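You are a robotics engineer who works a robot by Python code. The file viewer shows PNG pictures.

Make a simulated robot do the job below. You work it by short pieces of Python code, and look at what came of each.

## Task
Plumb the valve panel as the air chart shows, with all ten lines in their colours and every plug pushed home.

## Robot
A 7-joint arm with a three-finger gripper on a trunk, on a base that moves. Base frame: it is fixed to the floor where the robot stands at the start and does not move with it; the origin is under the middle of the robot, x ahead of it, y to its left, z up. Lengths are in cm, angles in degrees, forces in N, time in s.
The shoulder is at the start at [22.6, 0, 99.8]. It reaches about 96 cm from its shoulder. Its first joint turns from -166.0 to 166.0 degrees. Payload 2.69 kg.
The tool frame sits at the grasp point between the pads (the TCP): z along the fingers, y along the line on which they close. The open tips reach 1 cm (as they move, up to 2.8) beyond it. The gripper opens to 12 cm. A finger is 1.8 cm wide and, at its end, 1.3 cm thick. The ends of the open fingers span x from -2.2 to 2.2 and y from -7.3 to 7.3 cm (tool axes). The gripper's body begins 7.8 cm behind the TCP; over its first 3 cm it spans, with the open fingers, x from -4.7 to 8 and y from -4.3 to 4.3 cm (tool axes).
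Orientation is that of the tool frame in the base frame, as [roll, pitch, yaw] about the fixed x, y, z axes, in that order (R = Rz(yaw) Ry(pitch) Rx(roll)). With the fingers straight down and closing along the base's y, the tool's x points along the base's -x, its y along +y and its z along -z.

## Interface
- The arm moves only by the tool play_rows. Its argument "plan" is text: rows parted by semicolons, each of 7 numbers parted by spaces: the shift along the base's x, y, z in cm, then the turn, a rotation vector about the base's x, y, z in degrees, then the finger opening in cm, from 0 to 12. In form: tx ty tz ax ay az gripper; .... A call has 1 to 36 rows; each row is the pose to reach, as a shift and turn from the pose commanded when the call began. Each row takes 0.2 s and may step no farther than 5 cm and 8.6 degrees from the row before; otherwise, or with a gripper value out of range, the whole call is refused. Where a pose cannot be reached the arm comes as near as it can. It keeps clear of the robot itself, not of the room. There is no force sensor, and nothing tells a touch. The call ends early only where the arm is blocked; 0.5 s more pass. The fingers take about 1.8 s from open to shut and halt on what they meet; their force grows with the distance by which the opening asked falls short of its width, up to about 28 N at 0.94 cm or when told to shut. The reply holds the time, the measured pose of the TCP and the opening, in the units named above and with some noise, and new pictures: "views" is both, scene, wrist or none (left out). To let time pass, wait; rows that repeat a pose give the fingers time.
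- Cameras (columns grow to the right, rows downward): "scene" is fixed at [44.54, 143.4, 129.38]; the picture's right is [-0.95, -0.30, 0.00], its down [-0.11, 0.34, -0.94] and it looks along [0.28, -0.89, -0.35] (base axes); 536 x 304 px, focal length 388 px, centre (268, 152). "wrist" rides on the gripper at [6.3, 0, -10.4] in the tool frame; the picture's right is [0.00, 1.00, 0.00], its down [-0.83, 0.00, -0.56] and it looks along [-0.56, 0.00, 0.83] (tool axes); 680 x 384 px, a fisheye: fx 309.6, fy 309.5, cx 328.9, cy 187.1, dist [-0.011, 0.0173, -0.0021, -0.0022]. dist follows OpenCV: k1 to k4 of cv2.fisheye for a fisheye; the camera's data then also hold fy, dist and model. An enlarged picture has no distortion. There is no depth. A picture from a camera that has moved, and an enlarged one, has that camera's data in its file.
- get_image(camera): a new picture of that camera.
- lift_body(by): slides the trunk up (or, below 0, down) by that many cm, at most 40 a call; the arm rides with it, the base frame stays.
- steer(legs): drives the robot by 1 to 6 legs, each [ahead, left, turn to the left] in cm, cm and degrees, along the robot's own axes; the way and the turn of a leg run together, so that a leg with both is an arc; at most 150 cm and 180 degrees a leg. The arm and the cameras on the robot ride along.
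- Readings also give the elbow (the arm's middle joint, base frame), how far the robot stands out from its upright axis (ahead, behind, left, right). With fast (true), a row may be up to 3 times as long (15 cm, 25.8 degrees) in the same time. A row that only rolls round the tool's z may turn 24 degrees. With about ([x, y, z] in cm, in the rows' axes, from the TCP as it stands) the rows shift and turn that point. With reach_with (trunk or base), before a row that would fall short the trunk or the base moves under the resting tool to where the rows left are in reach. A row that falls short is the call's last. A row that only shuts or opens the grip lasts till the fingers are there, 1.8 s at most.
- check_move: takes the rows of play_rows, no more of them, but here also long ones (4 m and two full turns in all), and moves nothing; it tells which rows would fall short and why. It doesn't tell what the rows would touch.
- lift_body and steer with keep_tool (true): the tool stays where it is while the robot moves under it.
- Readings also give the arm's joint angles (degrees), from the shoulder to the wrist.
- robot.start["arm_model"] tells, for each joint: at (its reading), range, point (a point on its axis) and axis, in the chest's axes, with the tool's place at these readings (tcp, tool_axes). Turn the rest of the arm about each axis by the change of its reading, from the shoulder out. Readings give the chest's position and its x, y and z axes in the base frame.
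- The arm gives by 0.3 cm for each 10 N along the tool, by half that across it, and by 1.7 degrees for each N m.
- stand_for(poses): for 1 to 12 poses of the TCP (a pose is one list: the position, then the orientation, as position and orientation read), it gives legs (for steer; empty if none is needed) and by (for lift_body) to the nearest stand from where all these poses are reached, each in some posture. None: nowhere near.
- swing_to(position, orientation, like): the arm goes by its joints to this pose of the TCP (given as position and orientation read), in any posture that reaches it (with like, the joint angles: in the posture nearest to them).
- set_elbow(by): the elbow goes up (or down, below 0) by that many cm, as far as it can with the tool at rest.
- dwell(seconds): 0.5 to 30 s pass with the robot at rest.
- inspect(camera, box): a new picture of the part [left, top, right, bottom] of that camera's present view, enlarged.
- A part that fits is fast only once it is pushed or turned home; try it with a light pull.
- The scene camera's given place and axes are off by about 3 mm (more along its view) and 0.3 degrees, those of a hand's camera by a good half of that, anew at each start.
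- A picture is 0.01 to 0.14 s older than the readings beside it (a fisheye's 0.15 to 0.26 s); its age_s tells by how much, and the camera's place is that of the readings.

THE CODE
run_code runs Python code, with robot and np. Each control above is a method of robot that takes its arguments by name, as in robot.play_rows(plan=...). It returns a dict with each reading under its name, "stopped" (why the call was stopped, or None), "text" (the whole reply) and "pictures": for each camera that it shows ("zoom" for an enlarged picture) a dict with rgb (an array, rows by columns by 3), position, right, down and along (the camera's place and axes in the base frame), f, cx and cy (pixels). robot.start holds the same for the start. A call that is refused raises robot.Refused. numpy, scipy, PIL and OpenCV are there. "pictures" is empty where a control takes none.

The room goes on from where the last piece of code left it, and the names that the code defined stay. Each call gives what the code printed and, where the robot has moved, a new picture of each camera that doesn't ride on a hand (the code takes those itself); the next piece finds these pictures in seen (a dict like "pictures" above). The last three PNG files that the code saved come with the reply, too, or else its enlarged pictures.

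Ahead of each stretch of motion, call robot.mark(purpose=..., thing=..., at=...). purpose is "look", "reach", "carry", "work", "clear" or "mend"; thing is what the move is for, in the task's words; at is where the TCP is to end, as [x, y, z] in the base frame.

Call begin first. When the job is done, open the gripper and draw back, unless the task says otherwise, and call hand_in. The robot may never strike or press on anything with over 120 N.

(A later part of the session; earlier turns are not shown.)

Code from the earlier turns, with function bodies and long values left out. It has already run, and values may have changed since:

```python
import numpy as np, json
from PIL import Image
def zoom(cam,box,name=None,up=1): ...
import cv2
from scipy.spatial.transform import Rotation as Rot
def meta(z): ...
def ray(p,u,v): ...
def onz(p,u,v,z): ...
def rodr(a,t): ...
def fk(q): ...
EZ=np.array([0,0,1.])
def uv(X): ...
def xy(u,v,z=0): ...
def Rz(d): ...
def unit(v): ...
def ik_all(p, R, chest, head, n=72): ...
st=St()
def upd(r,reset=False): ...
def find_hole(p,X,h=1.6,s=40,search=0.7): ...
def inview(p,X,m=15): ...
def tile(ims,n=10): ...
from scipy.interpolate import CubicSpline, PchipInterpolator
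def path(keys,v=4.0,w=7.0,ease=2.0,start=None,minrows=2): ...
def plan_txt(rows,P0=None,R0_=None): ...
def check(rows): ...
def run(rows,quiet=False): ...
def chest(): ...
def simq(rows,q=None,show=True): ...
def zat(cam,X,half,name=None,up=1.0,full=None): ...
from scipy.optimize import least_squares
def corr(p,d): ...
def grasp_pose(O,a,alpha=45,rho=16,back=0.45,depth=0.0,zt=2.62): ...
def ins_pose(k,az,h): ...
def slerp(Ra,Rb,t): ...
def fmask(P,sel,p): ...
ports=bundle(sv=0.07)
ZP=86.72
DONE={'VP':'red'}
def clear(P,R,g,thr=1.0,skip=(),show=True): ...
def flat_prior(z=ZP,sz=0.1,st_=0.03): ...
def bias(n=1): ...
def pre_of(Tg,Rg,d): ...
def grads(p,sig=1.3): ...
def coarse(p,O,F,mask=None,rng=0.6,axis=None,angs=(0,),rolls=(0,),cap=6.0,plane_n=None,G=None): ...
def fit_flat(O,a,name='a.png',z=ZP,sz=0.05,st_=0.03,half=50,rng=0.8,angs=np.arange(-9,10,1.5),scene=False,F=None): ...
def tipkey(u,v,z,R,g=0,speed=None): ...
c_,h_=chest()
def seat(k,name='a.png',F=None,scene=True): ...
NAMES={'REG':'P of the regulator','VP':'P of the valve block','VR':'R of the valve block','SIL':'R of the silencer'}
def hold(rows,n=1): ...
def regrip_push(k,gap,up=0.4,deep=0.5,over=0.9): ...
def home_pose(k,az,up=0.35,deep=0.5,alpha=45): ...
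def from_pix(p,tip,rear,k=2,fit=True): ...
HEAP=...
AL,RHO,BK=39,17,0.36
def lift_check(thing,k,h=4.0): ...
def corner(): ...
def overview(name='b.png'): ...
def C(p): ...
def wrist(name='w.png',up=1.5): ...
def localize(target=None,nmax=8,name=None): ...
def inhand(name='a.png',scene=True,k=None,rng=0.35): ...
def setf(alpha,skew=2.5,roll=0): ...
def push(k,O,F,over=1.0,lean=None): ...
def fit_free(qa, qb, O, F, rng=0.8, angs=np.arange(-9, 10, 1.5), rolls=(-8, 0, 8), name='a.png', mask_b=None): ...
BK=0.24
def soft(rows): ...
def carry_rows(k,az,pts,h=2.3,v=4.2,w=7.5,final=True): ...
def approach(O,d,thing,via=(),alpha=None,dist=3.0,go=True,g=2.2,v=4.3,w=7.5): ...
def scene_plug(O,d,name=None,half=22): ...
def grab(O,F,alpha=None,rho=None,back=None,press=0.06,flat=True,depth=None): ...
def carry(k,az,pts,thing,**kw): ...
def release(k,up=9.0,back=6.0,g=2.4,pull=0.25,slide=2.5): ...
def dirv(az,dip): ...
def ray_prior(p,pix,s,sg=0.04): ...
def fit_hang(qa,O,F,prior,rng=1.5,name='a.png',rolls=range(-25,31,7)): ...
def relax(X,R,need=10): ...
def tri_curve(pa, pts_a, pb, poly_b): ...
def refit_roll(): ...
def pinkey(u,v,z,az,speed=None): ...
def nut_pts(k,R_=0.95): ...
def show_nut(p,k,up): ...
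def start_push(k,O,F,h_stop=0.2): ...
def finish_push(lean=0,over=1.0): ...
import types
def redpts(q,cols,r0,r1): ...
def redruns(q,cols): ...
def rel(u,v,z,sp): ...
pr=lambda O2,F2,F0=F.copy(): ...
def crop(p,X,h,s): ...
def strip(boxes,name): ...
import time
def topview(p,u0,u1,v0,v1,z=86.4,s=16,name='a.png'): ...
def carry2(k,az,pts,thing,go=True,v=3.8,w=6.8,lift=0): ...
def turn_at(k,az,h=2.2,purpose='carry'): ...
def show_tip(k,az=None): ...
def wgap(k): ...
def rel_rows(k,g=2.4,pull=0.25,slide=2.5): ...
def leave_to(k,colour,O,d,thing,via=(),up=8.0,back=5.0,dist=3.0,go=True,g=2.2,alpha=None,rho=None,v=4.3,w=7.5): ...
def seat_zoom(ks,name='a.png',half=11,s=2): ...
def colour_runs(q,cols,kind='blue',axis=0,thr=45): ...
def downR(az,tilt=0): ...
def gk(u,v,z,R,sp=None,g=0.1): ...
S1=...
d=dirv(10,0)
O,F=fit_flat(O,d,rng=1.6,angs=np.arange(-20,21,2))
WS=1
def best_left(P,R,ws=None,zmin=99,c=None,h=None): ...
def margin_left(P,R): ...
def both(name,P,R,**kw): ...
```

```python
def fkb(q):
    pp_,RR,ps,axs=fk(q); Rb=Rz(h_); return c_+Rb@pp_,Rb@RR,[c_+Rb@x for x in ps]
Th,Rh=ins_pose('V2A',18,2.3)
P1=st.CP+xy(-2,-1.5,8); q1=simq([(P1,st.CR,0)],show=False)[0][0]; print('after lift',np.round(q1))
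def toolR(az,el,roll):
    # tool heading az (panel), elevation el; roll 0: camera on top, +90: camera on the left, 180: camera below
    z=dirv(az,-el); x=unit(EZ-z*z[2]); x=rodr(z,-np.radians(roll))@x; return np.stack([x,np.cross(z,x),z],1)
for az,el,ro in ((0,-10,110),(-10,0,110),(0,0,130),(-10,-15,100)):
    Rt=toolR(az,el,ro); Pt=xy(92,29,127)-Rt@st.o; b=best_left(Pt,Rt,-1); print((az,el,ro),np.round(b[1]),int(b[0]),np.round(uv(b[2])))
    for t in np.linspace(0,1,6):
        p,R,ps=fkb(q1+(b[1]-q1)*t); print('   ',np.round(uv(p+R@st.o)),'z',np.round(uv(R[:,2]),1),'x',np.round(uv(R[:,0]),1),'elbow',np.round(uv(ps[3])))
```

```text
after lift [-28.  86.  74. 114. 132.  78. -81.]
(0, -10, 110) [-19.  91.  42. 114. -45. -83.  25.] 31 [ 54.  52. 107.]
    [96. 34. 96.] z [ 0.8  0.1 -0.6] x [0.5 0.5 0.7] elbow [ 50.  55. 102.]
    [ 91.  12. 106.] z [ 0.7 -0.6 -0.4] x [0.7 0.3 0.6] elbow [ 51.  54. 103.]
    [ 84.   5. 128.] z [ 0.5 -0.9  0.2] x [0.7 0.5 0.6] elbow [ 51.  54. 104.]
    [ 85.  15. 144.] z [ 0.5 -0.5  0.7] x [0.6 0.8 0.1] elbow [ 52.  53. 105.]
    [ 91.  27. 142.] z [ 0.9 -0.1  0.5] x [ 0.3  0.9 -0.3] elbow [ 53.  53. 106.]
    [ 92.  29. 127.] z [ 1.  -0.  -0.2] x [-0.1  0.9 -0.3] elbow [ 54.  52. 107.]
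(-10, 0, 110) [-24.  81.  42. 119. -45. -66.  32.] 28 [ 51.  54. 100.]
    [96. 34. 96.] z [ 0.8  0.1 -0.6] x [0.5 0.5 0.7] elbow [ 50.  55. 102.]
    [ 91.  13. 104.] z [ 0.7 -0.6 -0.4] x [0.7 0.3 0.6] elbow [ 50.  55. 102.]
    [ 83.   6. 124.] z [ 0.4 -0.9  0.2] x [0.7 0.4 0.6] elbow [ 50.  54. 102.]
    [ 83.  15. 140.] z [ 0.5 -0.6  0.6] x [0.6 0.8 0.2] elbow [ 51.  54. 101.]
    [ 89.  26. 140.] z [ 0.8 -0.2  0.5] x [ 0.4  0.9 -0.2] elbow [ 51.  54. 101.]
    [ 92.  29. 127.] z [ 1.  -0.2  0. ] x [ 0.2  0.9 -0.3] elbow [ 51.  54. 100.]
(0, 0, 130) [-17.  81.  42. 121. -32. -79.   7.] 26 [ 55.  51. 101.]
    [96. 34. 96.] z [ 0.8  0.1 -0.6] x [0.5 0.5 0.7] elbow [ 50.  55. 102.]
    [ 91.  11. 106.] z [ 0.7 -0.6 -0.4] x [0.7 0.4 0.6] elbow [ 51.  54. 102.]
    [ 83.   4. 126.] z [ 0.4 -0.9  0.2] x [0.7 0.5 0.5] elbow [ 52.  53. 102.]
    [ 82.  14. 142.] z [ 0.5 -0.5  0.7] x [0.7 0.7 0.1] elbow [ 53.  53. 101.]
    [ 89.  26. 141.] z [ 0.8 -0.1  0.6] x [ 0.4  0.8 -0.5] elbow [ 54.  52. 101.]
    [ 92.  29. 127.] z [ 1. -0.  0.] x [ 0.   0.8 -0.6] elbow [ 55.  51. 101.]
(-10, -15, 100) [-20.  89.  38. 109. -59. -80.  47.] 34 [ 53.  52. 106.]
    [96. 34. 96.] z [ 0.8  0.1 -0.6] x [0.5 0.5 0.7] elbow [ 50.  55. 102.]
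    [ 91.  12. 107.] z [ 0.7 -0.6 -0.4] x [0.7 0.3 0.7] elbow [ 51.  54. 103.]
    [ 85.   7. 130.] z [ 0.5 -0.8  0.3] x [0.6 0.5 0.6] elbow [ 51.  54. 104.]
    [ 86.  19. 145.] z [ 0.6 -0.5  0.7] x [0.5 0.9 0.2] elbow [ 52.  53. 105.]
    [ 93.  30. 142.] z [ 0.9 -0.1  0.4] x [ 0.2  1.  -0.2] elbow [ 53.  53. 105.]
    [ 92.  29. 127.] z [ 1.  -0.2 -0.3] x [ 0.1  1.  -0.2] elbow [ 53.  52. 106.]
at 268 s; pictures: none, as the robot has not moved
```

```python
def swing_path(qa_,qb_,n=9):
    out=[]
    for t in np.linspace(0,1,n):
        p,R,ps=fkb(qa_+(qb_-qa_)*t); out.append(uv(p+R@st.o))
    return np.array(out)
res=[]
for A,ra in (((95,27,116),(-15,-8,-5)),((95,27,116),(-22,-3,0)),((95,26,114),(-25,-12,0)),((96,28,118),(-20,5,10))):
    Ra=toolR(*ra); Pa=xy(*A)-Ra@st.o
    qa_=simq(path([(st.CP+3*EZ,st.CR,0),(Pa,Ra,0)]),show=False)[-1][0]
    for B,rb in (((84,31,132),(-20,15,140)),((84,31,132),(-30,20,140)),((86,30,131),(-30,12,150)),((84,31,132),(-35,10,150))):
        Rb_=toolR(*rb); Pb=xy(*B)-Rb_@st.o
        sol=[(np.abs(q[:4]-qa_[:4]).sum(),q,m) for ph,q,m,e in ik_all(Pb,Rb_,c_,h_,n=72) if q[1]>0 and q[5]<0 and ph<0 and m>12 and e[2]>100]
        _,qb_,m=min(sol,key=lambda t:t[0]); W=swing_path(qa_,qb_); L=unit(W[-1]-W[0]); dev=np.linalg.norm(np.cross(W-W[0],L),axis=1).max()
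        print(A,ra,B,rb,np.round(qa_).astype(int),np.round(qb_).astype(int),'dev',round(dev,1),'zmax',W[:,2].max().round(0),'vmin',W[:,1].min().round(0))
```

```text
(95, 27, 116) (-15, -8, -5) (84, 31, 132) (-20, 15, 140) [-37  92  64 118 128  46 -43] [-53  93  54 126 -46 -27 -21] dev 15.1 zmax 137.0 vmin 16.0
(95, 27, 116) (-15, -8, -5) (84, 31, 132) (-30, 20, 140) [-37  92  64 118 128  46 -43] [-55  91  59 122 -55  -9 -11] dev 14.1 zmax 134.0 vmin 17.0
(95, 27, 116) (-15, -8, -5) (86, 30, 131) (-30, 12, 150) [-37  92  64 118 128  46 -43] [-49  91  54 118 -82 -21   6] dev 14.8 zmax 137.0 vmin 16.0
(95, 27, 116) (-15, -8, -5) (84, 31, 132) (-35, 10, 150) [-37  92  64 118 128  46 -43] [ -53   93   53  114 -112  -22   32] dev 14.1 zmax 138.0 vmin 17.0
(95, 27, 116) (-22, -3, 0) (84, 31, 132) (-20, 15, 140) [-38  87  65 116 124  35 -39] [-48  86  49 126 -51 -33  -9] dev 11.8 zmax 139.0 vmin 19.0
(95, 27, 116) (-22, -3, 0) (84, 31, 132) (-30, 20, 140) [-38  87  65 116 124  35 -39] [-52  88  56 122 -64 -12   1] dev 10.7 zmax 135.0 vmin 20.0
(95, 27, 116) (-22, -3, 0) (86, 30, 131) (-30, 12, 150) [-38  87  65 116 124  35 -39] [-47  87  52 118 -81 -25   8] dev 10.2 zmax 137.0 vmin 19.0
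(95, 27, 116) (-22, -3, 0) (84, 31, 132) (-35, 10, 150) [-38  87  65 116 124  35 -39] [ -47   86   47  114 -102  -30   27] dev 9.3 zmax 140.0 vmin 20.0
(95, 26, 114) (-25, -12, 0) (84, 31, 132) (-20, 15, 140) [-36  88  62 113 109  43 -26] [-50  90  52 126 -49 -30 -14] dev 12.6 zmax 139.0 vmin 18.0
(95, 26, 114) (-25, -12, 0) (84, 31, 132) (-30, 20, 140) [-36  88  62 113 109  43 -26] [-52  88  56 122 -64 -12   1] dev 11.9 zmax 136.0 vmin 18.0
(95, 26, 114) (-25, -12, 0) (86, 30, 131) (-30, 12, 150) [-36  88  62 113 109  43 -26] [-47  87  52 118 -81 -25   8] dev 11.6 zmax 138.0 vmin 18.0
(95, 26, 114) (-25, -12, 0) (84, 31, 132) (-35, 10, 150) [-36  88  62 113 109  43 -26] [ -50   89   50  114 -107  -26   29] dev 10.7 zmax 140.0 vmin 19.0
(96, 28, 118) (-20, 5, 10) (84, 31, 132) (-20, 15, 140) [-36  81  64 116 137  32 -54] [-45  83  47 126 -53 -37  -4] dev 10.7 zmax 140.0 vmin 20.0
(96, 28, 118) (-20, 5, 10) (84, 31, 132) (-30, 20, 140) [-36  81  64 116 137  32 -54] [-47  81  51 122 -71 -20  13] dev 9.7 zmax 137.0 vmin 21.0
(96, 28, 118) (-20, 5, 10) (86, 30, 131) (-30, 12, 150) [-36  81  64 116 137  32 -54] [-41  81  46 118 -78 -34  11] dev 9.0 zmax 140.0 vmin 21.0
(96, 28, 118) (-20, 5, 10) (84, 31, 132) (-35, 10, 150) [-36  81  64 116 137  32 -54] [-41  80  41 114 -95 -38  25] dev 8.7 zmax 141.0 vmin 21.0
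at 268 s; pictures: none, as the robot has not moved
```

```python
def solve_arm(X,qw,q0,ez):
    def r(x):
        p,R,ps=fkb(np.r_[x,qw]); return np.r_[p+R@st.o-X,0.3*(ps[3][2]-ez),0.001*(x-q0)]
    s=least_squares(r,q0); return np.r_[s.x,qw]
def rows_from(PR,v=3.8,w=7.2,ease=2.0,g=0):
    PP=np.array([p for p,R in PR]); RR=Rot.from_matrix(np.array([R for p,R in PR]))
    ds=np.maximum(np.maximum(np.linalg.norm(np.diff(PP,axis=0),axis=1)/v,np.degrees((RR[1:]*RR[:-1].inv()).magnitude())/w),1e-5); s=np.r_[0,np.cumsum(ds)]; L=s[-1]
    n=int(np.ceil(L+ease)); sp=np.minimum(np.minimum((np.arange(n)+0.7)/(ease+0.01),(n-np.arange(n)-0.3)/(ease+0.01)),1); ss=np.minimum(np.cumsum(sp)/sp.sum()*L,L)
    from scipy.spatial.transform import Slerp
    sl=Slerp(s,RR); return [(np.array([np.interp(x,s,PP[:,i]) for i in range(3)]),sl(x).as_matrix(),g) for x in ss]
O0=uv(st.CP+st.CR@st.o); q0=st.q.copy()
KP=np.array([O0,O0+[0,0,3],(97,32,98),(94,28,114),(87,30,128),(80,33,133.5),(75.5,36,133)])
KW=np.array([q0[4:],q0[4:]+[-1,1,0],(124,58,-64),(88,22,-40),(15,-14,-15),(-35,-38,-6),(-58,-52,-2)]); KE=[96.7,98,101,104,106,107,107]
ts=np.r_[0,np.cumsum([0.35,1,1.4,1.4,1,0.7])]; fP,fW,fE=PchipInterpolator(ts,KP),PchipInterpolator(ts,KW),PchipInterpolator(ts,KE)
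qq=q0[:4]; PR=[]; QS=[]
for t in np.linspace(0,ts[-1],120):
    q=solve_arm(xy(*fP(t)),fW(t),qq,fE(t)); qq=q[:4]; p,R,ps=fkb(q); PR.append((p,R)); QS.append(q)
dR=st.CR@PR[0][1].T; PR=[(p+R@st.o-(slerp(dR,np.eye(3),min(1,i/30))@R)@st.o,slerp(dR,np.eye(3),min(1,i/30))@R) for i,(p,R) in enumerate(PR)]
r1=rows_from(PR); print(len(r1))
for i in range(0,120,12): print(np.round(QS[i]).astype(int),np.round(uv(PR[i][0])),'z',np.round(uv(PR[i][1][:,2]),2),'x',np.round(uv(PR[i][1][:,0]),2))
print(np.round(QS[-1]),np.round(uv(PR[-1][1][:,2]),2),np.round(uv(PR[-1][1][:,0]),2))
Th,Rh=ins_pose('V2A',5,2.3); Re=r1[-1][1]
r2=path([tipkey(72,57,118,slerp(Re,Rh,0.6)),(Th,Rh,0)],start=r1[-1])
print(robot.check_move(plan=plan_txt(r1))['text'])
rr=r1[1::2]+[r1[-1]]+r2[1::2]+[r2[-1]]; print(len(rr),robot.check_move(plan=plan_txt(rr))['text'])
o=simq(r1)
```

```text
49
[ -5  32 118 -17 141  71 -81] [91. 34. 90.] z [ 0.79  0.13 -0.6 ] x [0.49 0.45 0.74]
[ -4  35 121 -15 138  71 -79] [93. 31. 93.] z [ 0.55  0.77 -0.32] x [0.46 0.03 0.89]
[  3  39 165 -42 127  61 -67] [95. 31. 94.] z [0.49 0.47 0.73] x [ 0.68 -0.73  0.01]
[ 16  42 183 -59 115  49 -57] [94. 30. 99.] z [0.54 0.19 0.82] x [ 0.83 -0.28 -0.48]
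[ 29  45 195 -67 100  33 -47] [ 93.  27. 107.] z [0.53 0.32 0.79] x [ 0.85 -0.15 -0.51]
[ 38  48 208 -69  80  17 -36] [ 91.  26. 114.] z [0.46 0.53 0.71] x [ 0.88 -0.18 -0.44]
[ 45  51 224 -71  49   2 -25] [ 88.  26. 121.] z [0.42 0.73 0.53] x [ 0.9  -0.37 -0.21]
[ 51  54 240 -78  16 -13 -15] [ 85.  27. 126.] z [0.51 0.79 0.35] x [ 0.79 -0.59  0.17]
[ 54  56 249 -89 -15 -28  -9] [ 80.  29. 131.] z [0.61 0.72 0.32] x [ 0.47 -0.66  0.58]
[ 56  56 251 -99 -41 -41  -5] [ 76.  31. 132.] z [0.63 0.66 0.41] x [ 0.12 -0.6   0.79]
[  56.   56.  247. -105.  -58.  -52.   -2.] [0.57 0.65 0.49] [-0.1  -0.54  0.84]
Traceback (most recent call last):
  File "code148", line 24, in <module>
    print(robot.check_move(plan=plan_txt(r1))['text'])
          ~~~~~~~~~~~~~~~~^^^^^^^^^^^^^^^^^^^
Refused: the rows must be a list of 1 to 36 entries
at 268 s; pictures: none, as the robot has not moved
```

```python
import dis, builtins
used={}
def gl(code):
    s={i.argval for i in dis.get_instructions(code) if i.opname=='LOAD_GLOBAL'}
    for c in code.co_consts:
        if hasattr(c,'co_code'): s|=gl(c)
    return s
for n,v in list(globals().items()):
    if isinstance(v,types.FunctionType) and v.__globals__ is globals():
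        for x in gl(v.__code__):
            if not hasattr(builtins,x) and not callable(globals().get(x)) and not isinstance(globals().get(x),types.ModuleType): used.setdefault(x,[]).append(n)
print({k:v[:4] for k,v in used.items()})
print(robot.start['arm_model'])
```

```text
{'robot': ['zoom', 'pose', 'check', 'run'], 'PT': ['fk'], 'AX': ['fk'], 'RT0': ['fk'], 'TCP0': ['fk'], 'q0': ['fk'], 'EU': ['uv', 'xy', 'patch', 'find_hole'], 'EV': ['uv', 'xy', 'patch', 'find_hole'], 'EZ': ['xy', 'Rz', 'pickR', 'insR'], 'RNG': ['ik_all', 'simq', 'cost'], 'ports0': ['pose_ins', 'addobs'], 'st': ['upd', 'path', 'plan_txt', 'run'], 'OBS': ['addobs', 'man', 'bundle', 'addobs2'], 'vis': ['addobs', 'addobs2'], 'BN': ['wrist'], 'CN': ['wrist'], 'tsig': ['bundle'], 't0': ['bundle'], 'DIM': ['fit_plug', 'coarse', 'inhand', 'seat'], 'ports': ['ins_pose', 'hole_tri', 'addobs2', 'anchor'], 'h_': ['show_ik', 'show_left', 'jsim', 'margin_left'], 'c_': ['show_ik', 'show_left', 'jsim', 'seg'], 'ZP': ['pp', 'grab', 'from_pix'], 'Rb': ['seg'], 'qC': ['cost'], 'qA': ['cost'], 'DONE': ['obstacles', 'localize', 'leave_to'], 'MUV': ['clear'], 'RAYT': ['pre_of'], 'BK': ['grab', 'approach', 'leave_to'], 'AL': ['grab', 'approach', 'leave_to'], 'RHO': ['grab', 'approach', 'leave_to'], 'NAMES': ['push', 'regrip_push', 'release', 'lift_check'], 'WS': ['margin_left', 'best_left'], 'tip0': ['rel'], 'P0': ['rel'], 'R0_': ['rel']}
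{'at': [17.28, 121.75, -48.36, 103.55, -44.65, 115.16, -70.72], 'range': [[-164.0, 164.0], [-66.0, 124.0], [-147.0, 147.0], [2.0, 147.0], [-164.0, 164.0], [-115.0, 115.0], [-172.0, 172.0]], 'point': [[10.0, 0.0, 10.0], [10.0, 0.0, 0.0], [18.77, -2.73, 5.68], [38.84, -6.21, 20.94], [38.09, 3.44, 28.11], [30.77, 24.34, 38.54], [30.77, 24.35, 31.54]], 'axis': [[0.0, 0.0, -1.0], [-0.297, -0.9549, 0.0], [0.812, -0.2526, 0.5262], [-0.5729, -0.5176, 0.6355], [-0.299, 0.8539, 0.426], [-0.9439, -0.3303, -0.0004], [0.0001, 0.0009, -1.0]], 'slides': [False, False, False, False, False, False, False], 'tcp': [30.77, 24.36, 15.0], 'tool_axes': [[-1.0, -0.0001, -0.0001], [-0.0001, 1.0, 0.0009], [0.0001, 0.0009, -1.0]]}
at 268 s; pictures: none, as the robot has not moved
```

```python
q0=np.array(robot.start['arm_model']['at'],float); print('fk check',fkb(st.q)[0]-st.CP)
def joint_lift(KP,KW,KE,dts,n=120,**kw):
    ts=np.r_[0,np.cumsum(dts)]; fP,fW,fE=PchipInterpolator(ts,KP),PchipInterpolator(ts,KW),PchipInterpolator(ts,KE)
    qq=st.q[:4].copy(); PR=[]; QS=[]
    for t in np.linspace(0,ts[-1],n):
        q=solve_arm(xy(*fP(t)),fW(t),qq,fE(t)); qq=q[:4]; p,R,ps=fkb(q); PR.append((p,R)); QS.append(q)
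    dR=st.CR@PR[0][1].T; out=[]
    for i,(p,R) in enumerate(PR):
        R2=slerp(dR,np.eye(3),min(1,i/30))@R; out.append((p+R@st.o-R2@st.o,R2))
    return rows_from(out,**kw),out,QS
r1,PR,QS=joint_lift(KP,KW,KE,[0.35,1,1.4,1.4,1,0.7]); print(len(r1))
for i in list(range(0,120,12))+[119]: print(np.round(QS[i]).astype(int),np.round(uv(PR[i][0])),'z',np.round(uv(PR[i][1][:,2]),2),'x',np.round(uv(PR[i][1][:,0]),2))
Th,Rh=ins_pose('V2A',5,2.3); Re=r1[-1][1]
r2=path([tipkey(72,57,118,slerp(Re,Rh,0.6)),(Th,Rh,0)],start=r1[-1]); print(len(r2))
if len(r1)<=36: print(robot.check_move(plan=plan_txt(r1))['text'])
rr=r1[1::2]+[r1[-1]]+r2[1::2]+[r2[-1]]; print(len(rr),robot.check_move(plan=plan_txt(rr))['text'])
o=simq(r1)
```

```text
fk check [-0.018  0.015  1.528]
25
[-29  78  82 111 141  71 -81] [94. 34. 89.] z [ 0.79  0.13 -0.6 ] x [0.49 0.45 0.74]
[-30  81  78 112 138  71 -79] [94. 34. 94.] z [ 0.81  0.1  -0.57] x [0.48 0.44 0.76]
[-34  84  75 113 127  61 -67] [94. 33. 98.] z [ 0.84 -0.08 -0.53] x [0.52 0.35 0.78]
[-38  86  72 113 115  49 -57] [ 93.  32. 104.] z [ 0.87 -0.28 -0.42] x [0.49 0.32 0.81]
[-42  88  71 112 100  33 -47] [ 92.  30. 110.] z [ 0.86 -0.46 -0.22] x [0.41 0.37 0.83]
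[-45  89  71 112  80  17 -36] [ 90.  30. 116.] z [ 0.82 -0.57  0.01] x [0.35 0.53 0.77]
[-49  91  72 115  49   2 -25] [ 87.  31. 121.] z [ 0.8  -0.55  0.25] x [0.36 0.77 0.53]
[-52  92  69 123  16 -13 -15] [ 84.  31. 126.] z [ 0.82 -0.42  0.39] x [0.39 0.91 0.16]
[-54  92  59 131 -15 -28  -9] [ 79.  32. 130.] z [ 0.88 -0.27  0.39] x [ 0.37  0.91 -0.21]
[-57  91  47 135 -41 -41  -5] [ 75.  34. 132.] z [ 0.94 -0.16  0.29] x [ 0.29  0.84 -0.46]
[-59  91  38 136 -58 -52  -2] [ 72.  36. 132.] z [ 0.98 -0.09  0.17] x [ 0.17  0.79 -0.59]
16
every row is in reach
22 every row is in reach
0 [-29.  81.  81. 112. 140.  72. -81.] 0.0 [41. 62. 97.]
5 [-36.  83.  67. 113. 114.  53. -53.] 0.0 [36. 63. 99.]
10 [-36.  72.  55. 111.  94.  36. -40.] 0.0 [36. 62. 93.]
15 [-33.  65.  46. 120. 113.  29. -84.] 0.0 [37. 61. 89.]
20 [ -21.   65.   26.  131.  137.   58. -136.] 0.0 [42. 59. 90.]
24 [ -24.   75.   15.  134.  128.   84. -158.] 0.0 [41. 61. 96.]
at 268 s; pictures: scene
```

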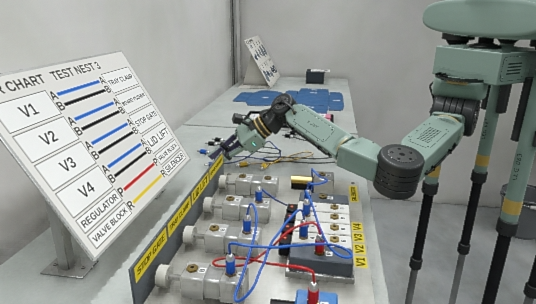

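```python
c_,h_=chest(); print(c_,'fk check',fkb(st.q)[0]-st.CP)
r1,PR,QS=joint_lift(KP,KW,KE,[0.35,1,1.4,1.4,1,0.7])
for ia in (24,36,48):
    ra=rows_from(PR[:ia+1]); qa_=simq(ra,show=False)[-1][0]
    for ib in (96,108,119):
        W=swing_path(qa_,QS[ib]); L=unit(W[-1]-W[0]); dev=np.linalg.norm(np.cross(W-W[0],L),axis=1).max()
        print(ia,ib,np.round(qa_).astype(int),np.round(QS[ib]).astype(int),'dev',round(dev,1),np.round(W[::2]).astype(int).tolist())
```

```text
[ 18.82  22.01 102.23] fk check [ 0.069 -0.025  0.088]
24 96 [-33  84  74 114 128  62 -66] [-55  94  58 130 -15 -28  -9] dev 16.1 [[97, 33, 96], [90, 20, 105], [84, 16, 119], [81, 22, 131], [83, 32, 132]]
24 108 [-33  84  74 114 128  62 -66] [-57  94  46 133 -41 -41  -5] dev 17.5 [[97, 33, 96], [89, 18, 109], [80, 17, 128], [78, 26, 138], [79, 34, 133]]
24 119 [-33  84  74 114 128  62 -66] [-59  93  37 134 -58 -52  -2] dev 18.3 [[97, 33, 96], [87, 18, 112], [78, 20, 134], [75, 30, 142], [76, 36, 133]]
36 96 [-36  84  68 113 117  53 -54] [-55  94  58 130 -15 -28  -9] dev 13.1 [[96, 31, 102], [89, 20, 112], [83, 19, 124], [81, 24, 133], [83, 32, 132]]
36 108 [-36  84  68 113 117  53 -54] [-57  94  46 133 -41 -41  -5] dev 14.4 [[96, 31, 102], [87, 19, 116], [79, 20, 132], [77, 28, 139], [79, 34, 133]]
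36 119 [-36  84  68 113 117  53 -54] [-59  93  37 134 -58 -52  -2] dev 15.4 [[96, 31, 102], [86, 20, 120], [77, 23, 138], [75, 32, 143], [76, 36, 133]]
48 96 [-38  80  62 112 105  43 -43] [-55  94  58 130 -15 -28  -9] dev 9.9 [[95, 29, 110], [88, 22, 119], [82, 22, 129], [81, 26, 134], [83, 32, 132]]
48 108 [-38  80  62 112 105  43 -43] [-57  94  46 133 -41 -41  -5] dev 10.9 [[95, 29, 110], [85, 22, 124], [78, 24, 136], [77, 30, 140], [79, 34, 133]]
48 119 [-38  80  62 112 105  43 -43] [-59  93  37 134 -58 -52  -2] dev 12.3 [[95, 29, 110], [84, 23, 127], [76, 27, 141], [75, 34, 144], [76, 36, 133]]
at 268 s; pictures: none, as the robot has not moved
```

```python
def pose_of(P,R): return [float(x) for x in P],[float(x) for x in Rot.from_matrix(R).as_euler('xyz',degrees=True)]
ra=rows_from(PR[:41],ease=1.6); Pb,Rb_=PR[108]
robot.mark(purpose='carry',thing='blue line to port '+NAMES['V2A'],at=[float(x) for x in ins_pose('V2A',8,2.3)[0]])
if check(ra):
    run(ra)
    p_,o_=pose_of(Pb,Rb_)
    r=robot.swing_to(position=p_,orientation=o_,like=[float(x) for x in QS[108]]); upd(r,reset=True); print(r['text'][:300])
    wrist('w.png'); st.CP,st.CR=st.T.copy(),st.R.copy(); c_,h_=chest(); WS=1 if st.q[5]>0 else -1
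    zoom('scene',[120,0,440,181],'b.png',2)
```

```text
8 rows: every row is in reach
t 270.4 pos [ 86.67  44.51 105.67] err [-0.012  0.066 -0.135] rot err [ 0.2   -0.052 -0.151] gap 1.4 
  q [-37.2  82.6  66.3 113.2 112.7  49.6 -50.1] elbow [35.68, 63.69, 98.72] stopped None
Traceback (most recent call last):
  File "code152", line 7, in <module>
    r=robot.swing_to(position=p_,orientation=o_,like=[float(x) for x in QS[108]]); upd(r,reset=True); print(r['text'][:300])
Refused: it found no way there; nothing moved
at 271 s; pictures: scene
```

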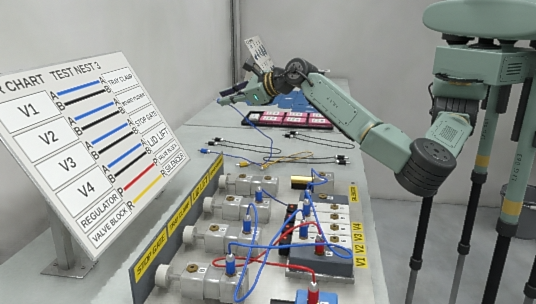

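```python
for ib in (108,100,96,90,84):
    Wp=np.array([fkb(st.q+(QS[ib]-st.q)*t)[0] for t in np.linspace(0,1,21)]); Ls=np.linspace(Wp[0],Wp[-1],21)
    print(ib,np.round(QS[ib]).astype(int),'dev at same t',np.linalg.norm(Wp-Ls,axis=1).max().round(1),np.round(uv(Wp[-1])))
done=False
for ib in (100,96,90,84):
    p_,o_=pose_of(*PR[ib])
    try:
        r=robot.swing_to(position=p_,orientation=o_,like=[float(x) for x in QS[ib]]); done=True; print('ok',ib); break
    except robot.Refused as e: print(ib,e)
if done:
    upd(r,reset=True); wrist('w.png'); st.CP,st.CR=st.T.copy(),st.R.copy(); c_,h_=chest(); WS=1 if st.q[5]>0 else -1
    zoom('scene',[120,0,440,181],'b.png',2)
```

```text
108 [-57  94  46 133 -41 -41  -5] dev at same t 17.0 [ 75.  34. 132.]
100 [-55  94  53 131 -25 -33  -8] dev at same t 14.3 [ 78.  33. 132.]
96 [-55  94  58 130 -15 -28  -9] dev at same t 12.8 [ 79.  32. 130.]
90 [-53  94  64 127   1 -21 -12] dev at same t 10.7 [ 82.  32. 128.]
84 [-52  94  68 123  16 -13 -15] dev at same t 8.6 [ 84.  31. 126.]
ok 100
t 274.3 pos [ 72.28  43.81 131.48] err [0. 0. 0.] rot err [0. 0. 0.] gap 1.4 
  q [-61.5 102.4  58.  131.7 -11.7 -29.  -27.6] elbow [20.71, 63.47, 112.03] stopped None
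at 274 s; pictures: scene, w.png, b.png
```

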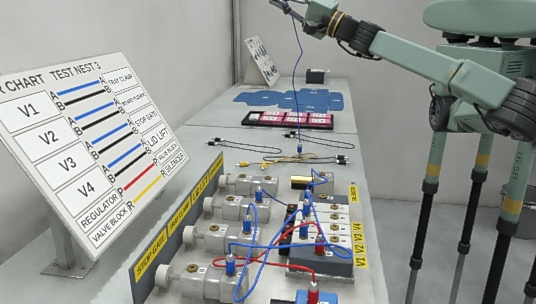

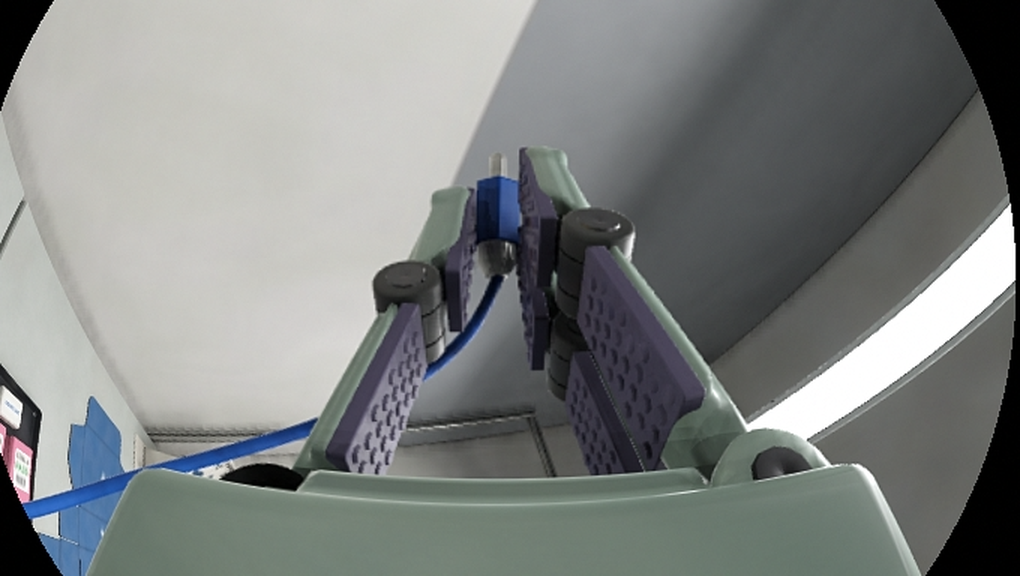

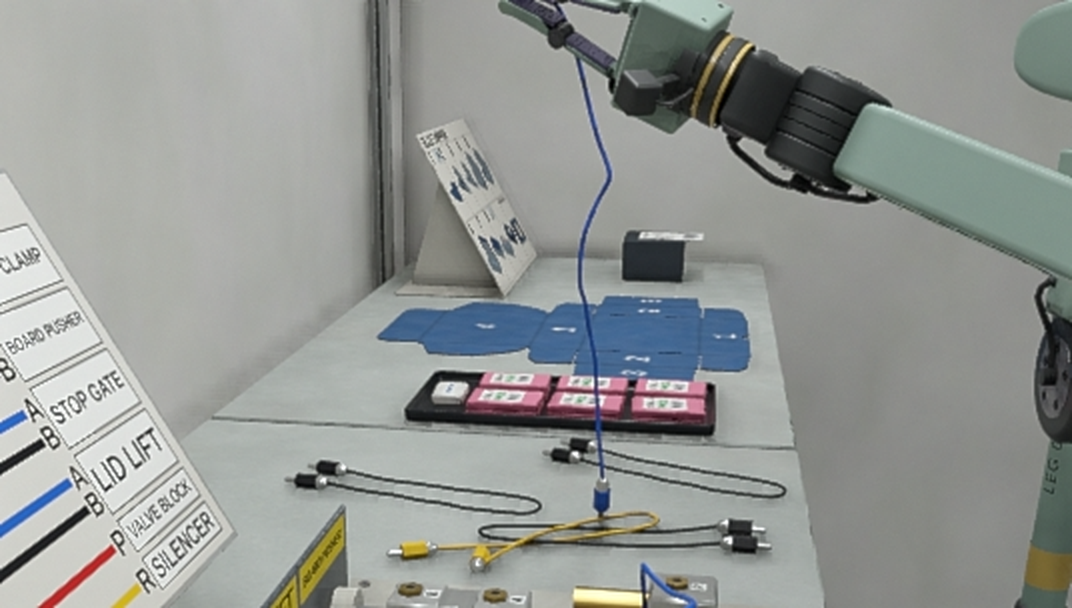

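```python
print(st.CP-PR[100][0],Rot.from_matrix(st.CR@PR[100][1].T).as_rotvec(degrees=True),WS,c_)
st.CP,st.CR=PR[100][0].copy(),PR[100][1].copy()
time.sleep(1.0); S1=C(zoom('scene',[240,125,350,187],'b.png',2)); print('plug front',uv(st.T+st.R@st.o),'stub top',uv(st.T+st.R@(st.o-5.6*st.f[:,2])))
```

```text
[ 0.16  -0.065 -0.107] [ 0.019  0.045 -0.304] -1 [ 18.85  21.93 102.77]
plug front [ 81.789  32.068 132.92 ] stub top [ 76.713  29.805 132.234]
at 274 s; pictures: b.png
```

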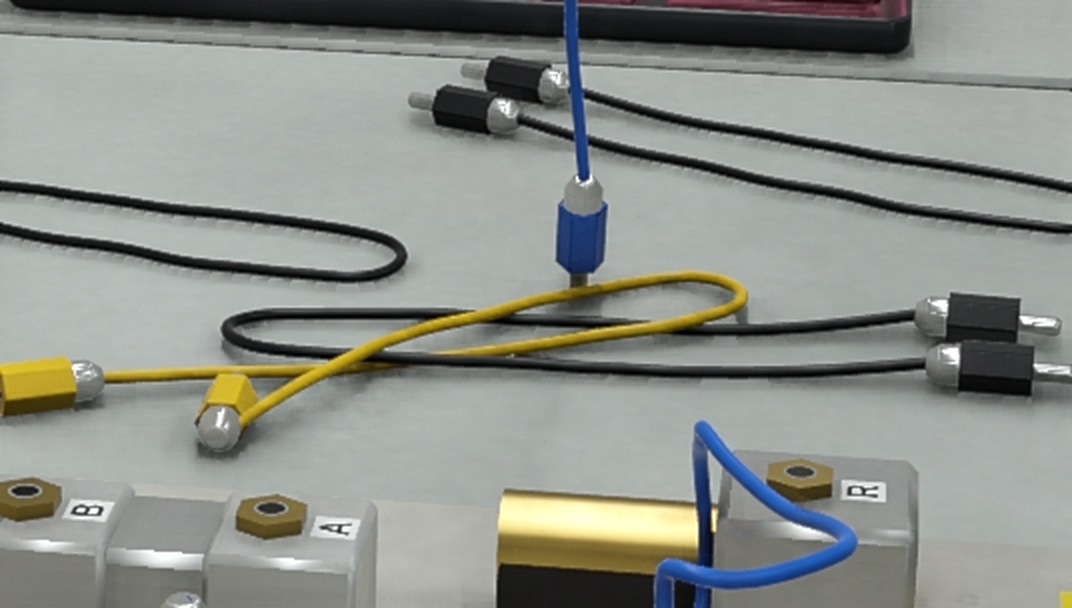

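```python
def carry3(k,az,pts,thing,go=True,v=3.6,w=6.8,lift=0,final=False,ease=2.2):
    R0_=st.CR; Th,Rh=ins_pose(k,az,2.3); keys=[(st.CP+lift*EZ,st.CR,0,2.5)] if lift else []
    for p in pts:
        u,v_,z,t=p[:4]; keys.append(tipkey(u,v_,z,relax(xy(u,v_,z),slerp(R0_,Rh,t)),speed=p[4] if len(p)>4 else None))
    if final: keys.append((Th,Rh,0,1.8))
    rows=soft(path(keys,v=v,w=w,ease=ease))
    ok=check(rows); o=simq(rows,show=not ok); print('elbow min z',round(min(x[2][2] for x in o),1),'end q',np.round(o[-1][0]))
    clear(*ins_pose(k,az,0),1.45,thr=0.8)
    bad={}
    for p,R,g_ in rows[3::2]: bad.update(clear(p,R,1.45,thr=0.5,show=False))
    if bad: print('path passes close to',bad)
    if ok and not bad and go:
        robot.mark(purpose='carry',thing=thing+' to port '+NAMES[k],at=[float(x) for x in Th]); return run(rows)
    return False
print(np.degrees(Rot.from_matrix(ins_pose('V2A',5,2.3)[1]@st.CR.T).magnitude()))
if carry3('V2A',5,[(79,35,135,0.15,2.0),(76.5,37,131,0.3,2.2),(75,45,125.5,0.45,3.0),(73.5,57,118.5,0.68),(71.5,67.5,110,0.92),(70.5,71.2,103,1.0,2.5)],'blue line'):
    overview('b.png'); wrist('w.png')
```

```text
104.12208593691142
24 rows: every row is in reach
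elbow min z 113.2 end q [ -79.  115.   81.   91. -126.  -59.   15.]
clearance {'finger/block': 0.23, 'finger/nutV2A': 0.76}
t 279.8 pos [ 56.99  80.36 106.3 ] err [-0.001  0.05  -0.047] rot err [ 0.262 -0.079  0.033] gap 1.4 
  q [ -75.1  101.    68.    91.4 -108.6  -71.9    7.9] elbow [12.68, 61.47, 110.73] stopped None
at 280 s; pictures: scene, b.png, w.png
```

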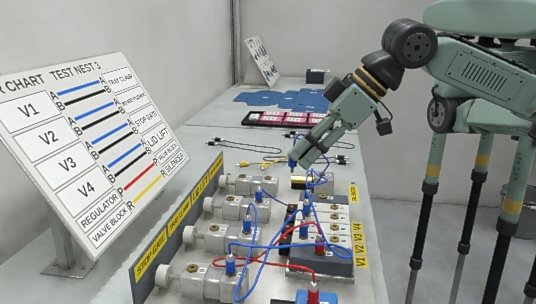

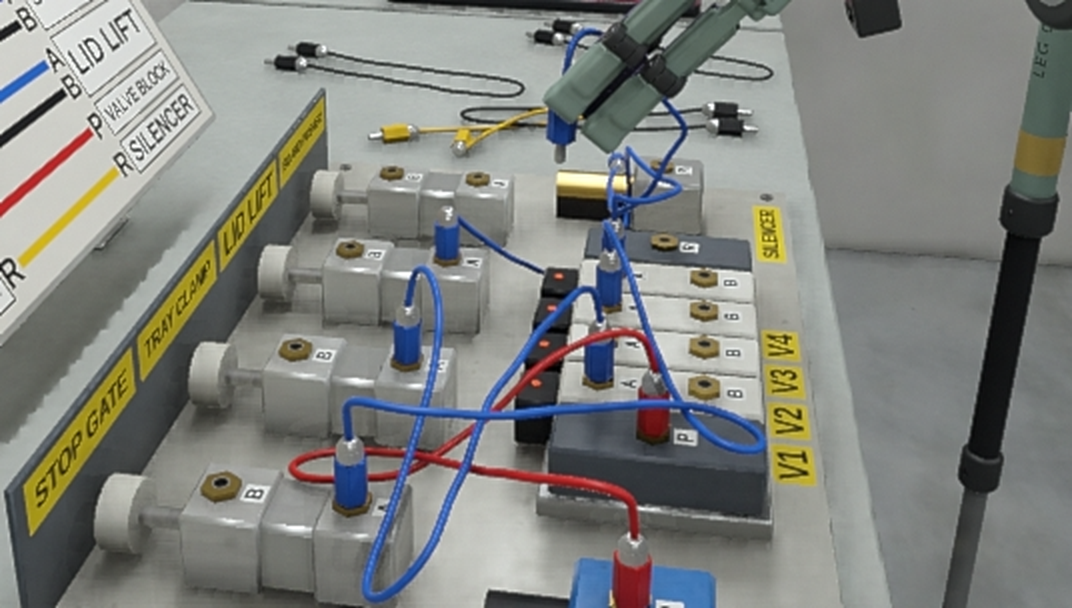

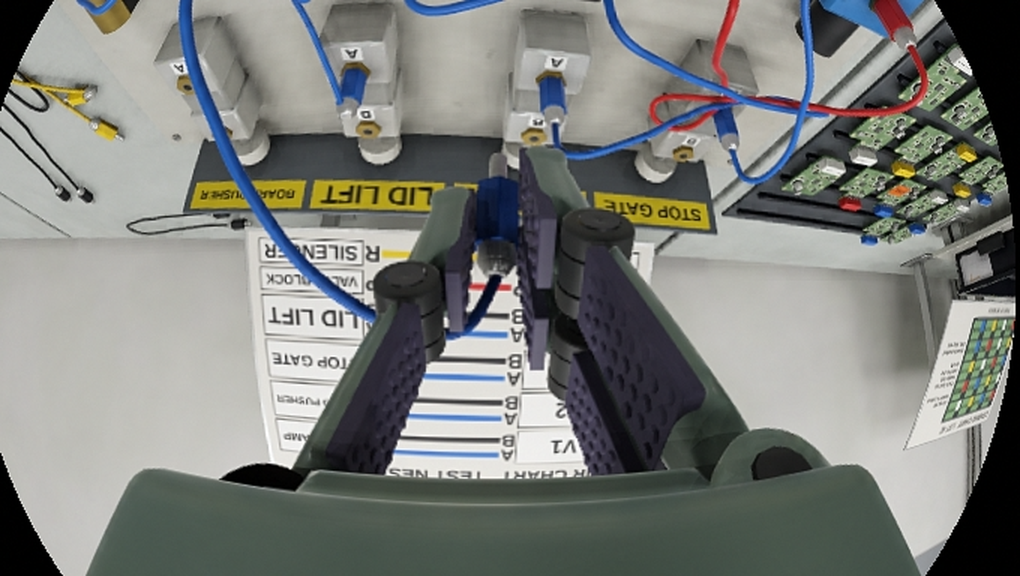

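```python
S1=C(zoom('scene',[275,135,355,205],'b.png',2)); S2=C(zoom('scene',[292,158,334,182],'a.png',2))
```

```text
at 280 s; pictures: b.png, a.png
```

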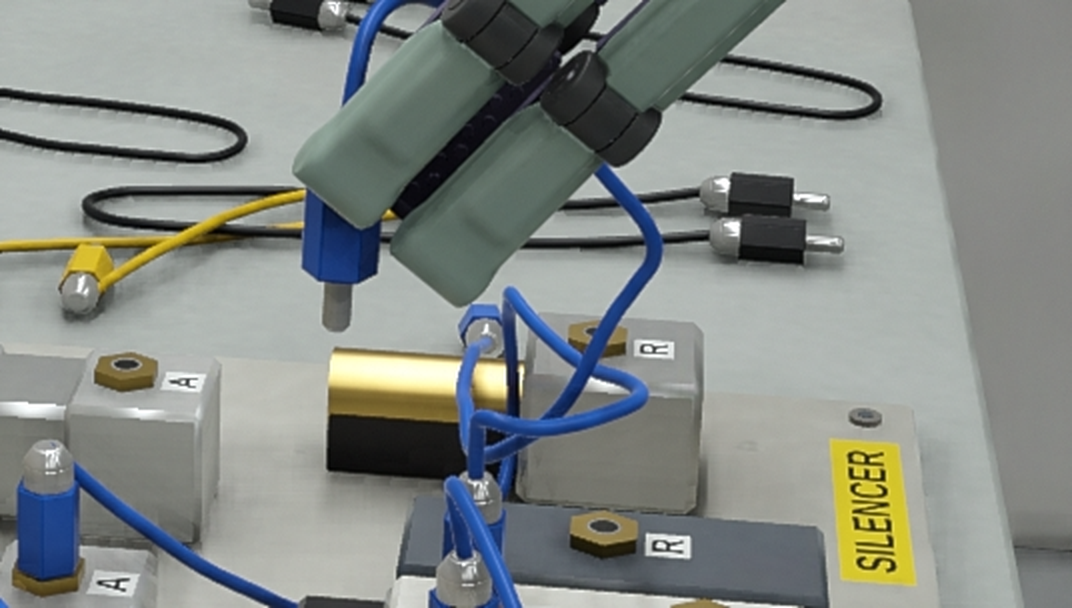

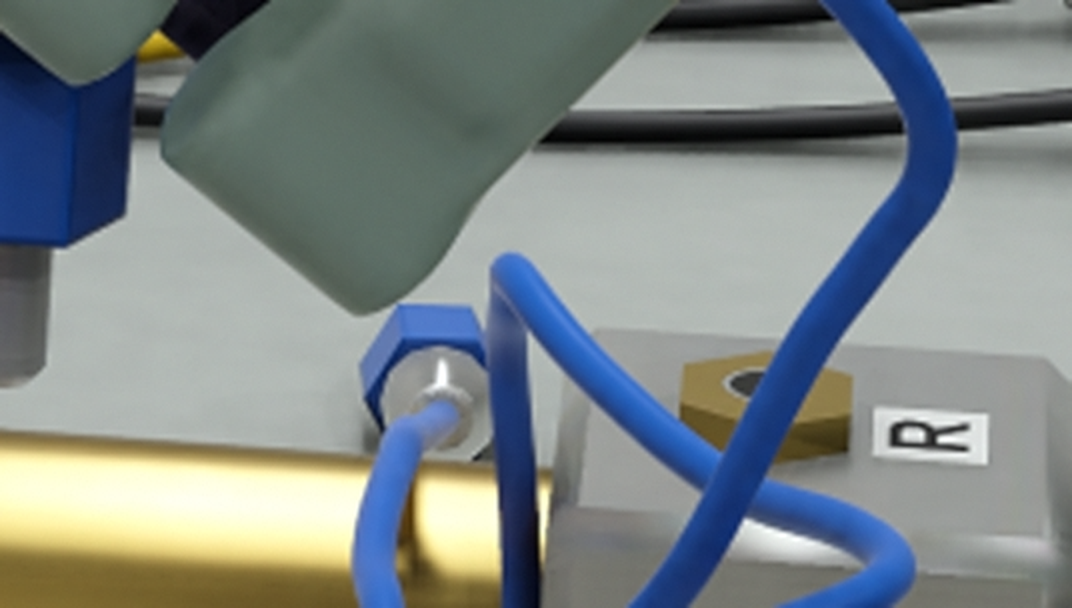

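```python
def come_in(k,az,pts,go=True):
    Th,Rh=ins_pose(k,az,2.3); b=st.T-st.CP
    keys=[(xy(*p[:3])-Rh@st.o-b,Rh,0,p[3] if len(p)>3 else 2.2) for p in pts]+[(Th-b,Rh,0,1.2)]
    rows=soft(path(keys,ease=1.5)); bad={}
    for p,R,g_ in rows:
        for kk,vv in clear(p,R,1.45,thr=0.7,show=False).items(): bad[kk]=min(vv,bad.get(kk,9))
    print(bad)
    if check(rows) and min(list(bad.values())+[1])>0.3 and go: return run(rows)
if come_in('V2A',5,[(70.5,71.2,96.5),(69.8,71.2,94.3,1.4)]):
    O,F=inhand(k='V2A'); corner(); show_tip('V2A'); wrist('w.png')
```

```text
{}
11 rows: every row is in reach
t 282.4 pos [54.43 79.89 97.12] err [ 0.018 -0.029  0.048] rot err [ 0.163 -0.     0.269] gap 1.4 
  q [ -81.2   94.    73.8  100.6 -103.4  -66.1    8.4] elbow [9.07, 60.33, 105.8] stopped None
localize {'V1B': np.float64(0.931), 'V2A': np.float64(0.003), 'VR': np.float64(0.301), 'BPA': np.float64(0.034)} 
  shift uv [ 0.694 -0.791 -0.311] in cam [-0.847 -0.134  0.684] turn [-0.041  0.347  0.193]
wrist score 0.66 (np.float64(0.0), 0)
in tool: front [0.392 0.119 3.978] alpha 39.2 skew 1.4 roll 26.7
wrist only: tip-hole [ 0.642 -0.675  0.758]
scene score 0.33 slide -0.11 tip 1.0 weight 45.1
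fit O [57.27  79.874 93.535] axis [-0.006  0.012 -1.   ] q [(55, 88, 0.003), (7, 88, 0.007)] {}
in tool: front [0.435 0.12  3.883] alpha 39.5 skew 1.5 roll 26.8
tip-hole [ 0.541 -0.682  0.804] tilt [-0.21  0.74]
leading fingertip below the hex face by 0.36
at 282 s; pictures: scene, a.png, b.png, w.png
```

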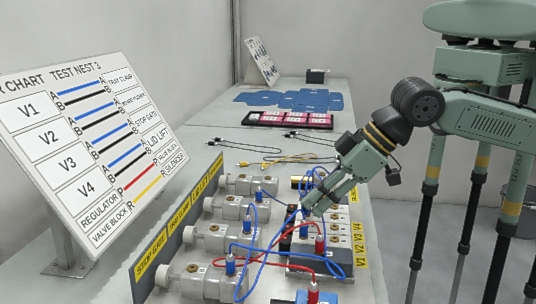

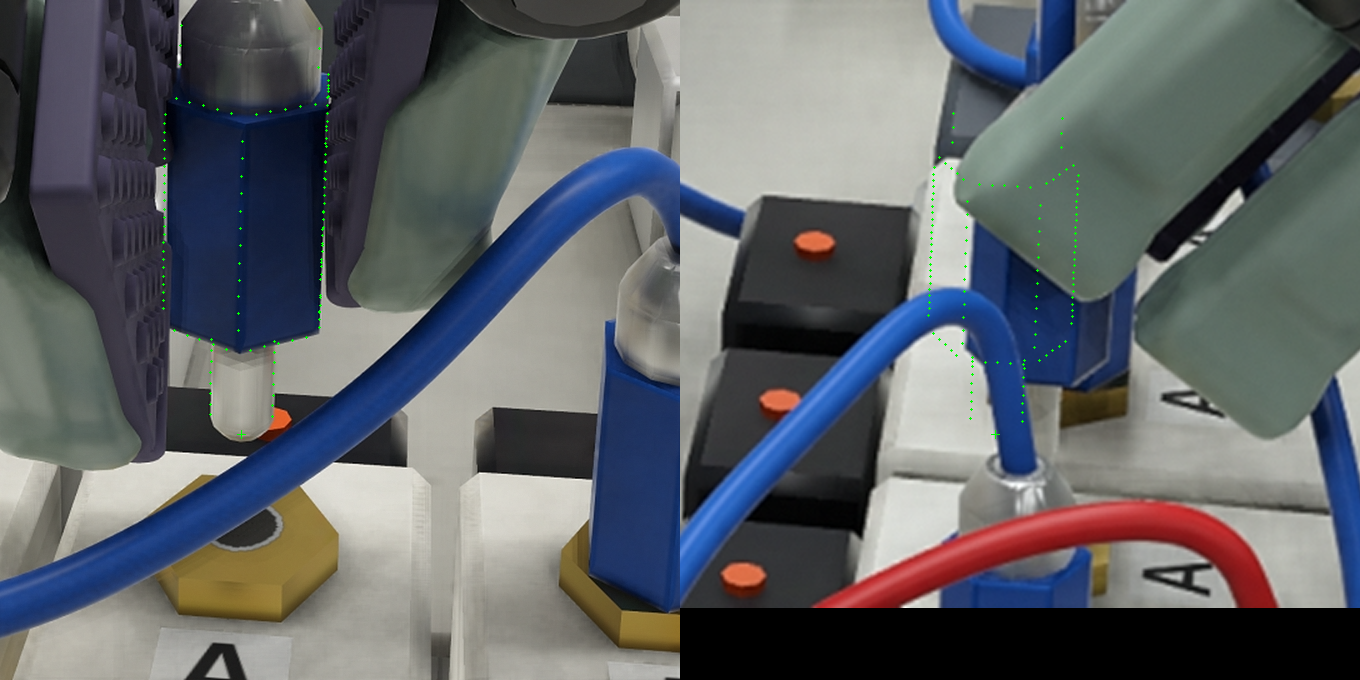

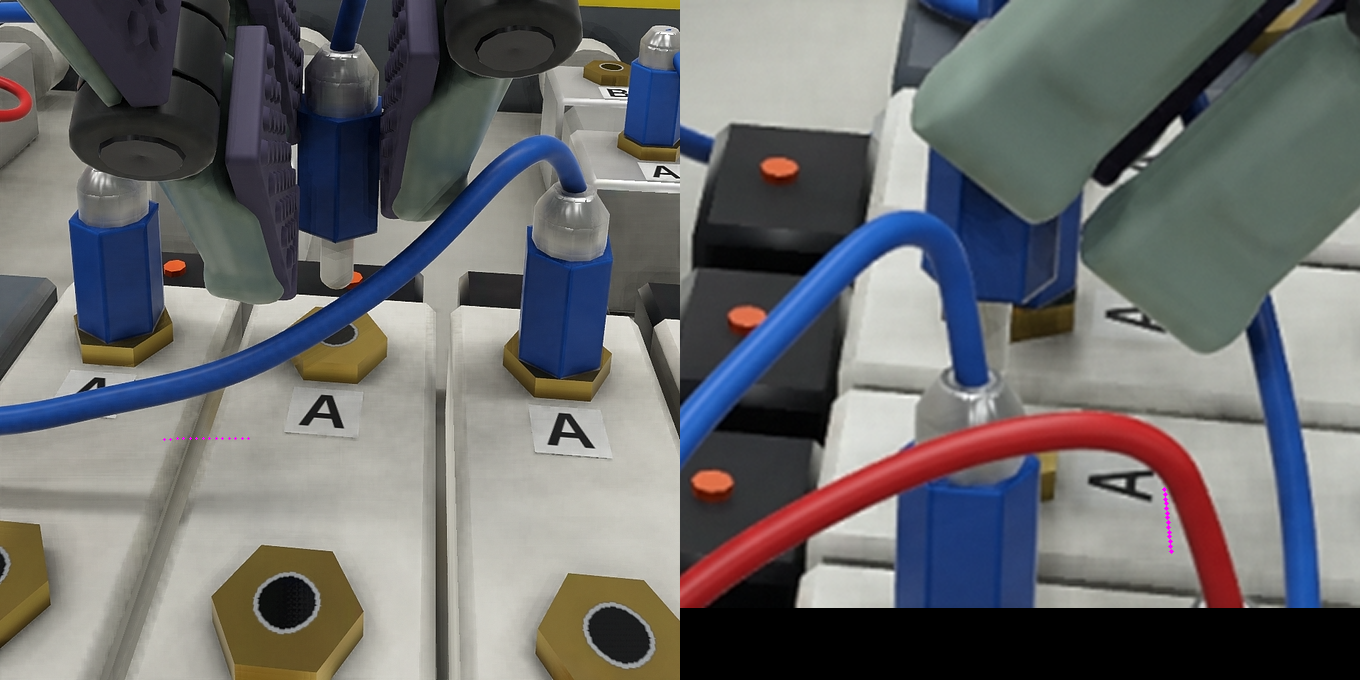

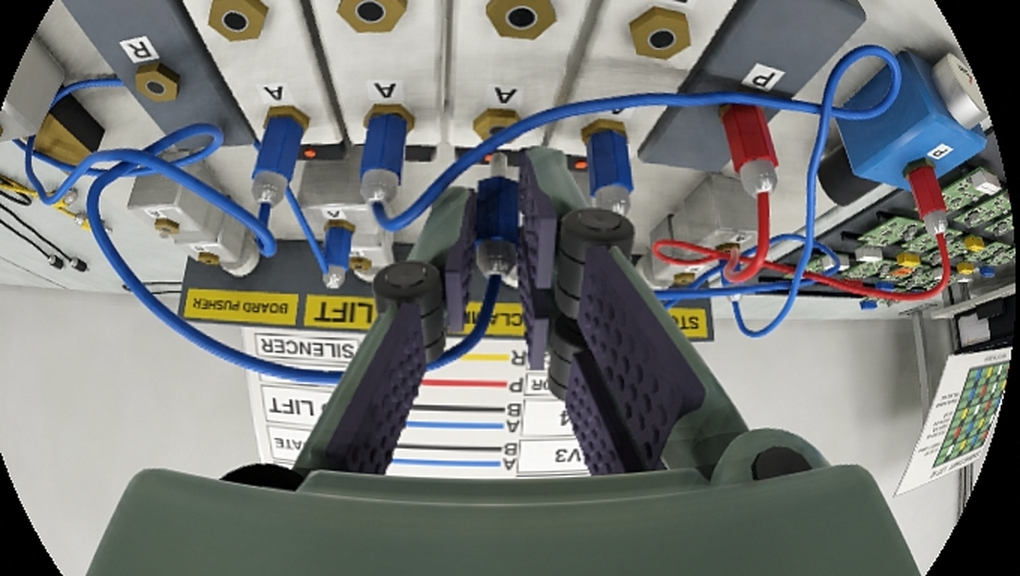

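```python
import itertools
def localize(target=None,nmax=10,name=None,skip=()):
    st.dvt=None; Wf=wrist(None); q=C(Wf); obs=[]; vis=[]
    cand=[k for k in ports if k not in DONE and k not in skip and inview(q,ports[k],6) and fmask(ports[k][None],None,q)[0]>0 and unit(ports[k]-q['position'])@q['along']>0.4]
    cand.sort(key=lambda k:np.linalg.norm(ports[k]-q['position']))
    for k in cand[:nmax]:
        z=zat('wrist',ports[k],32,None,1,Wf); zq=C(z)
        if not inview(zq,ports[k],25): continue
        u,Y,s,v=find_hole(zq,ports[k],search=0.6); cv2.putText(v,'%s %.2f'%(k,s),(2,12),0,0.4,(255,0,255),1); vis.append(v)
        if s>0.3: obs.append((k,meta(z),u,s))
    def errs(d,ob):
        out=[]
        for k,p,u,s in ob:
            o,dd=ray(corr(p,st.dw+d),*u); D=ports[k]-o; out.append((np.cross(D,dd),np.linalg.norm(D)))
        return out
    def fit(ob):
        f=lambda d:np.r_[np.ravel([e/(0.008 if o[0]==target else 0.012+0.0006*L) for o,(e,L) in zip(ob,errs(d,ob))]),d[:3]/0.15,d[3:]/0.15]
        return least_squares(f,np.zeros(6))
    best=None
    for sub in list(itertools.combinations(obs[:6],2))+[(o,) for o in obs[:3]]:
        x=fit(sub).x; inl=[o for o,(e,L) in zip(obs,errs(x,obs)) if np.linalg.norm(e)<0.035+0.0025*L]
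        if not inl: continue
        s=fit(inl); sc=sum(min(o[3],0.6) for o in inl)*10-s.cost*0.5
        if best is None or sc>best[0]: best=(sc,s.x,inl)
    if best is None: print('!! no ports found'); st.nobs=[]; return
    _,x,inl=best; st.dv=x; st.dvt=Wf['position'].copy(); B=np.stack([Wf['right'],Wf['down'],Wf['along']],1); st.nobs=[o[0] for o in inl]
    print('localize',{o[0]+('' if o[0] in st.nobs else '(out)'):(round(float(np.linalg.norm(e)),3),round(float(o[3]),2)) for o,(e,L) in zip(obs,errs(x,obs))},'\n  shift uv',uv(B@x[:3]),'turn',x[3:])
    if name and vis: Image.fromarray(tile(vis,8)).save(name)
    wrist(None)
st.o=np.array([0.39,0.12,3.98]); localize('V2A',name='b.png')
```

```text
localize {'V2B': (0.003, 0.59), 'V3B': (0.008, 0.57), 'V1B': (0.009, 0.57), 'V4B': (0.002, 0.56), 'V2A(out)': (0.607, 0.56), 'VR': (0.007, 0.52), 'BPA': (0.005, 0.36)} 
  shift uv [ 0.037 -0.017 -0.062] turn [-0.002  0.009  0.084]
at 282 s; pictures: b.png
```

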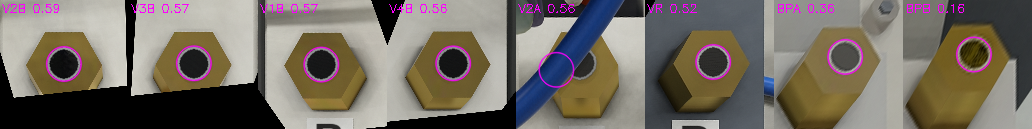

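```python
O,F=inhand(k='V2A'); corner(); show_tip('V2A')
```

```text
localize {'V2B': (0.003, 0.59), 'V3B': (0.008, 0.57), 'V1B': (0.009, 0.57), 'V4B': (0.002, 0.56), 'V2A(out)': (0.607, 0.56), 'VR': (0.007, 0.52), 'BPA': (0.005, 0.36)} 
  shift uv [ 0.037 -0.017 -0.062] turn [-0.002  0.01   0.084]
wrist score 0.67 (np.float64(0.0), 0)
in tool: front [0.39  0.114 3.988] alpha 39.6 skew 1.3 roll 27.0
wrist only: tip-hole [-0.01  -0.01   0.992]
scene score 0.56 slide 0.09 tip -1.0 weight 45.1
fit O [56.699 80.483 93.686] axis [ 0.018  0.011 -1.   ] q [(56, 88, 0.007), (24, 88, 0.003)] {}
in tool: front [0.354 0.114 4.066] alpha 38.2 skew 1.3 roll 26.3
tip-hole [ 0.098 -0.     0.955] tilt [1.121 0.477]
leading fingertip below the hex face by 0.22
at 282 s; pictures: a.png, b.png
```

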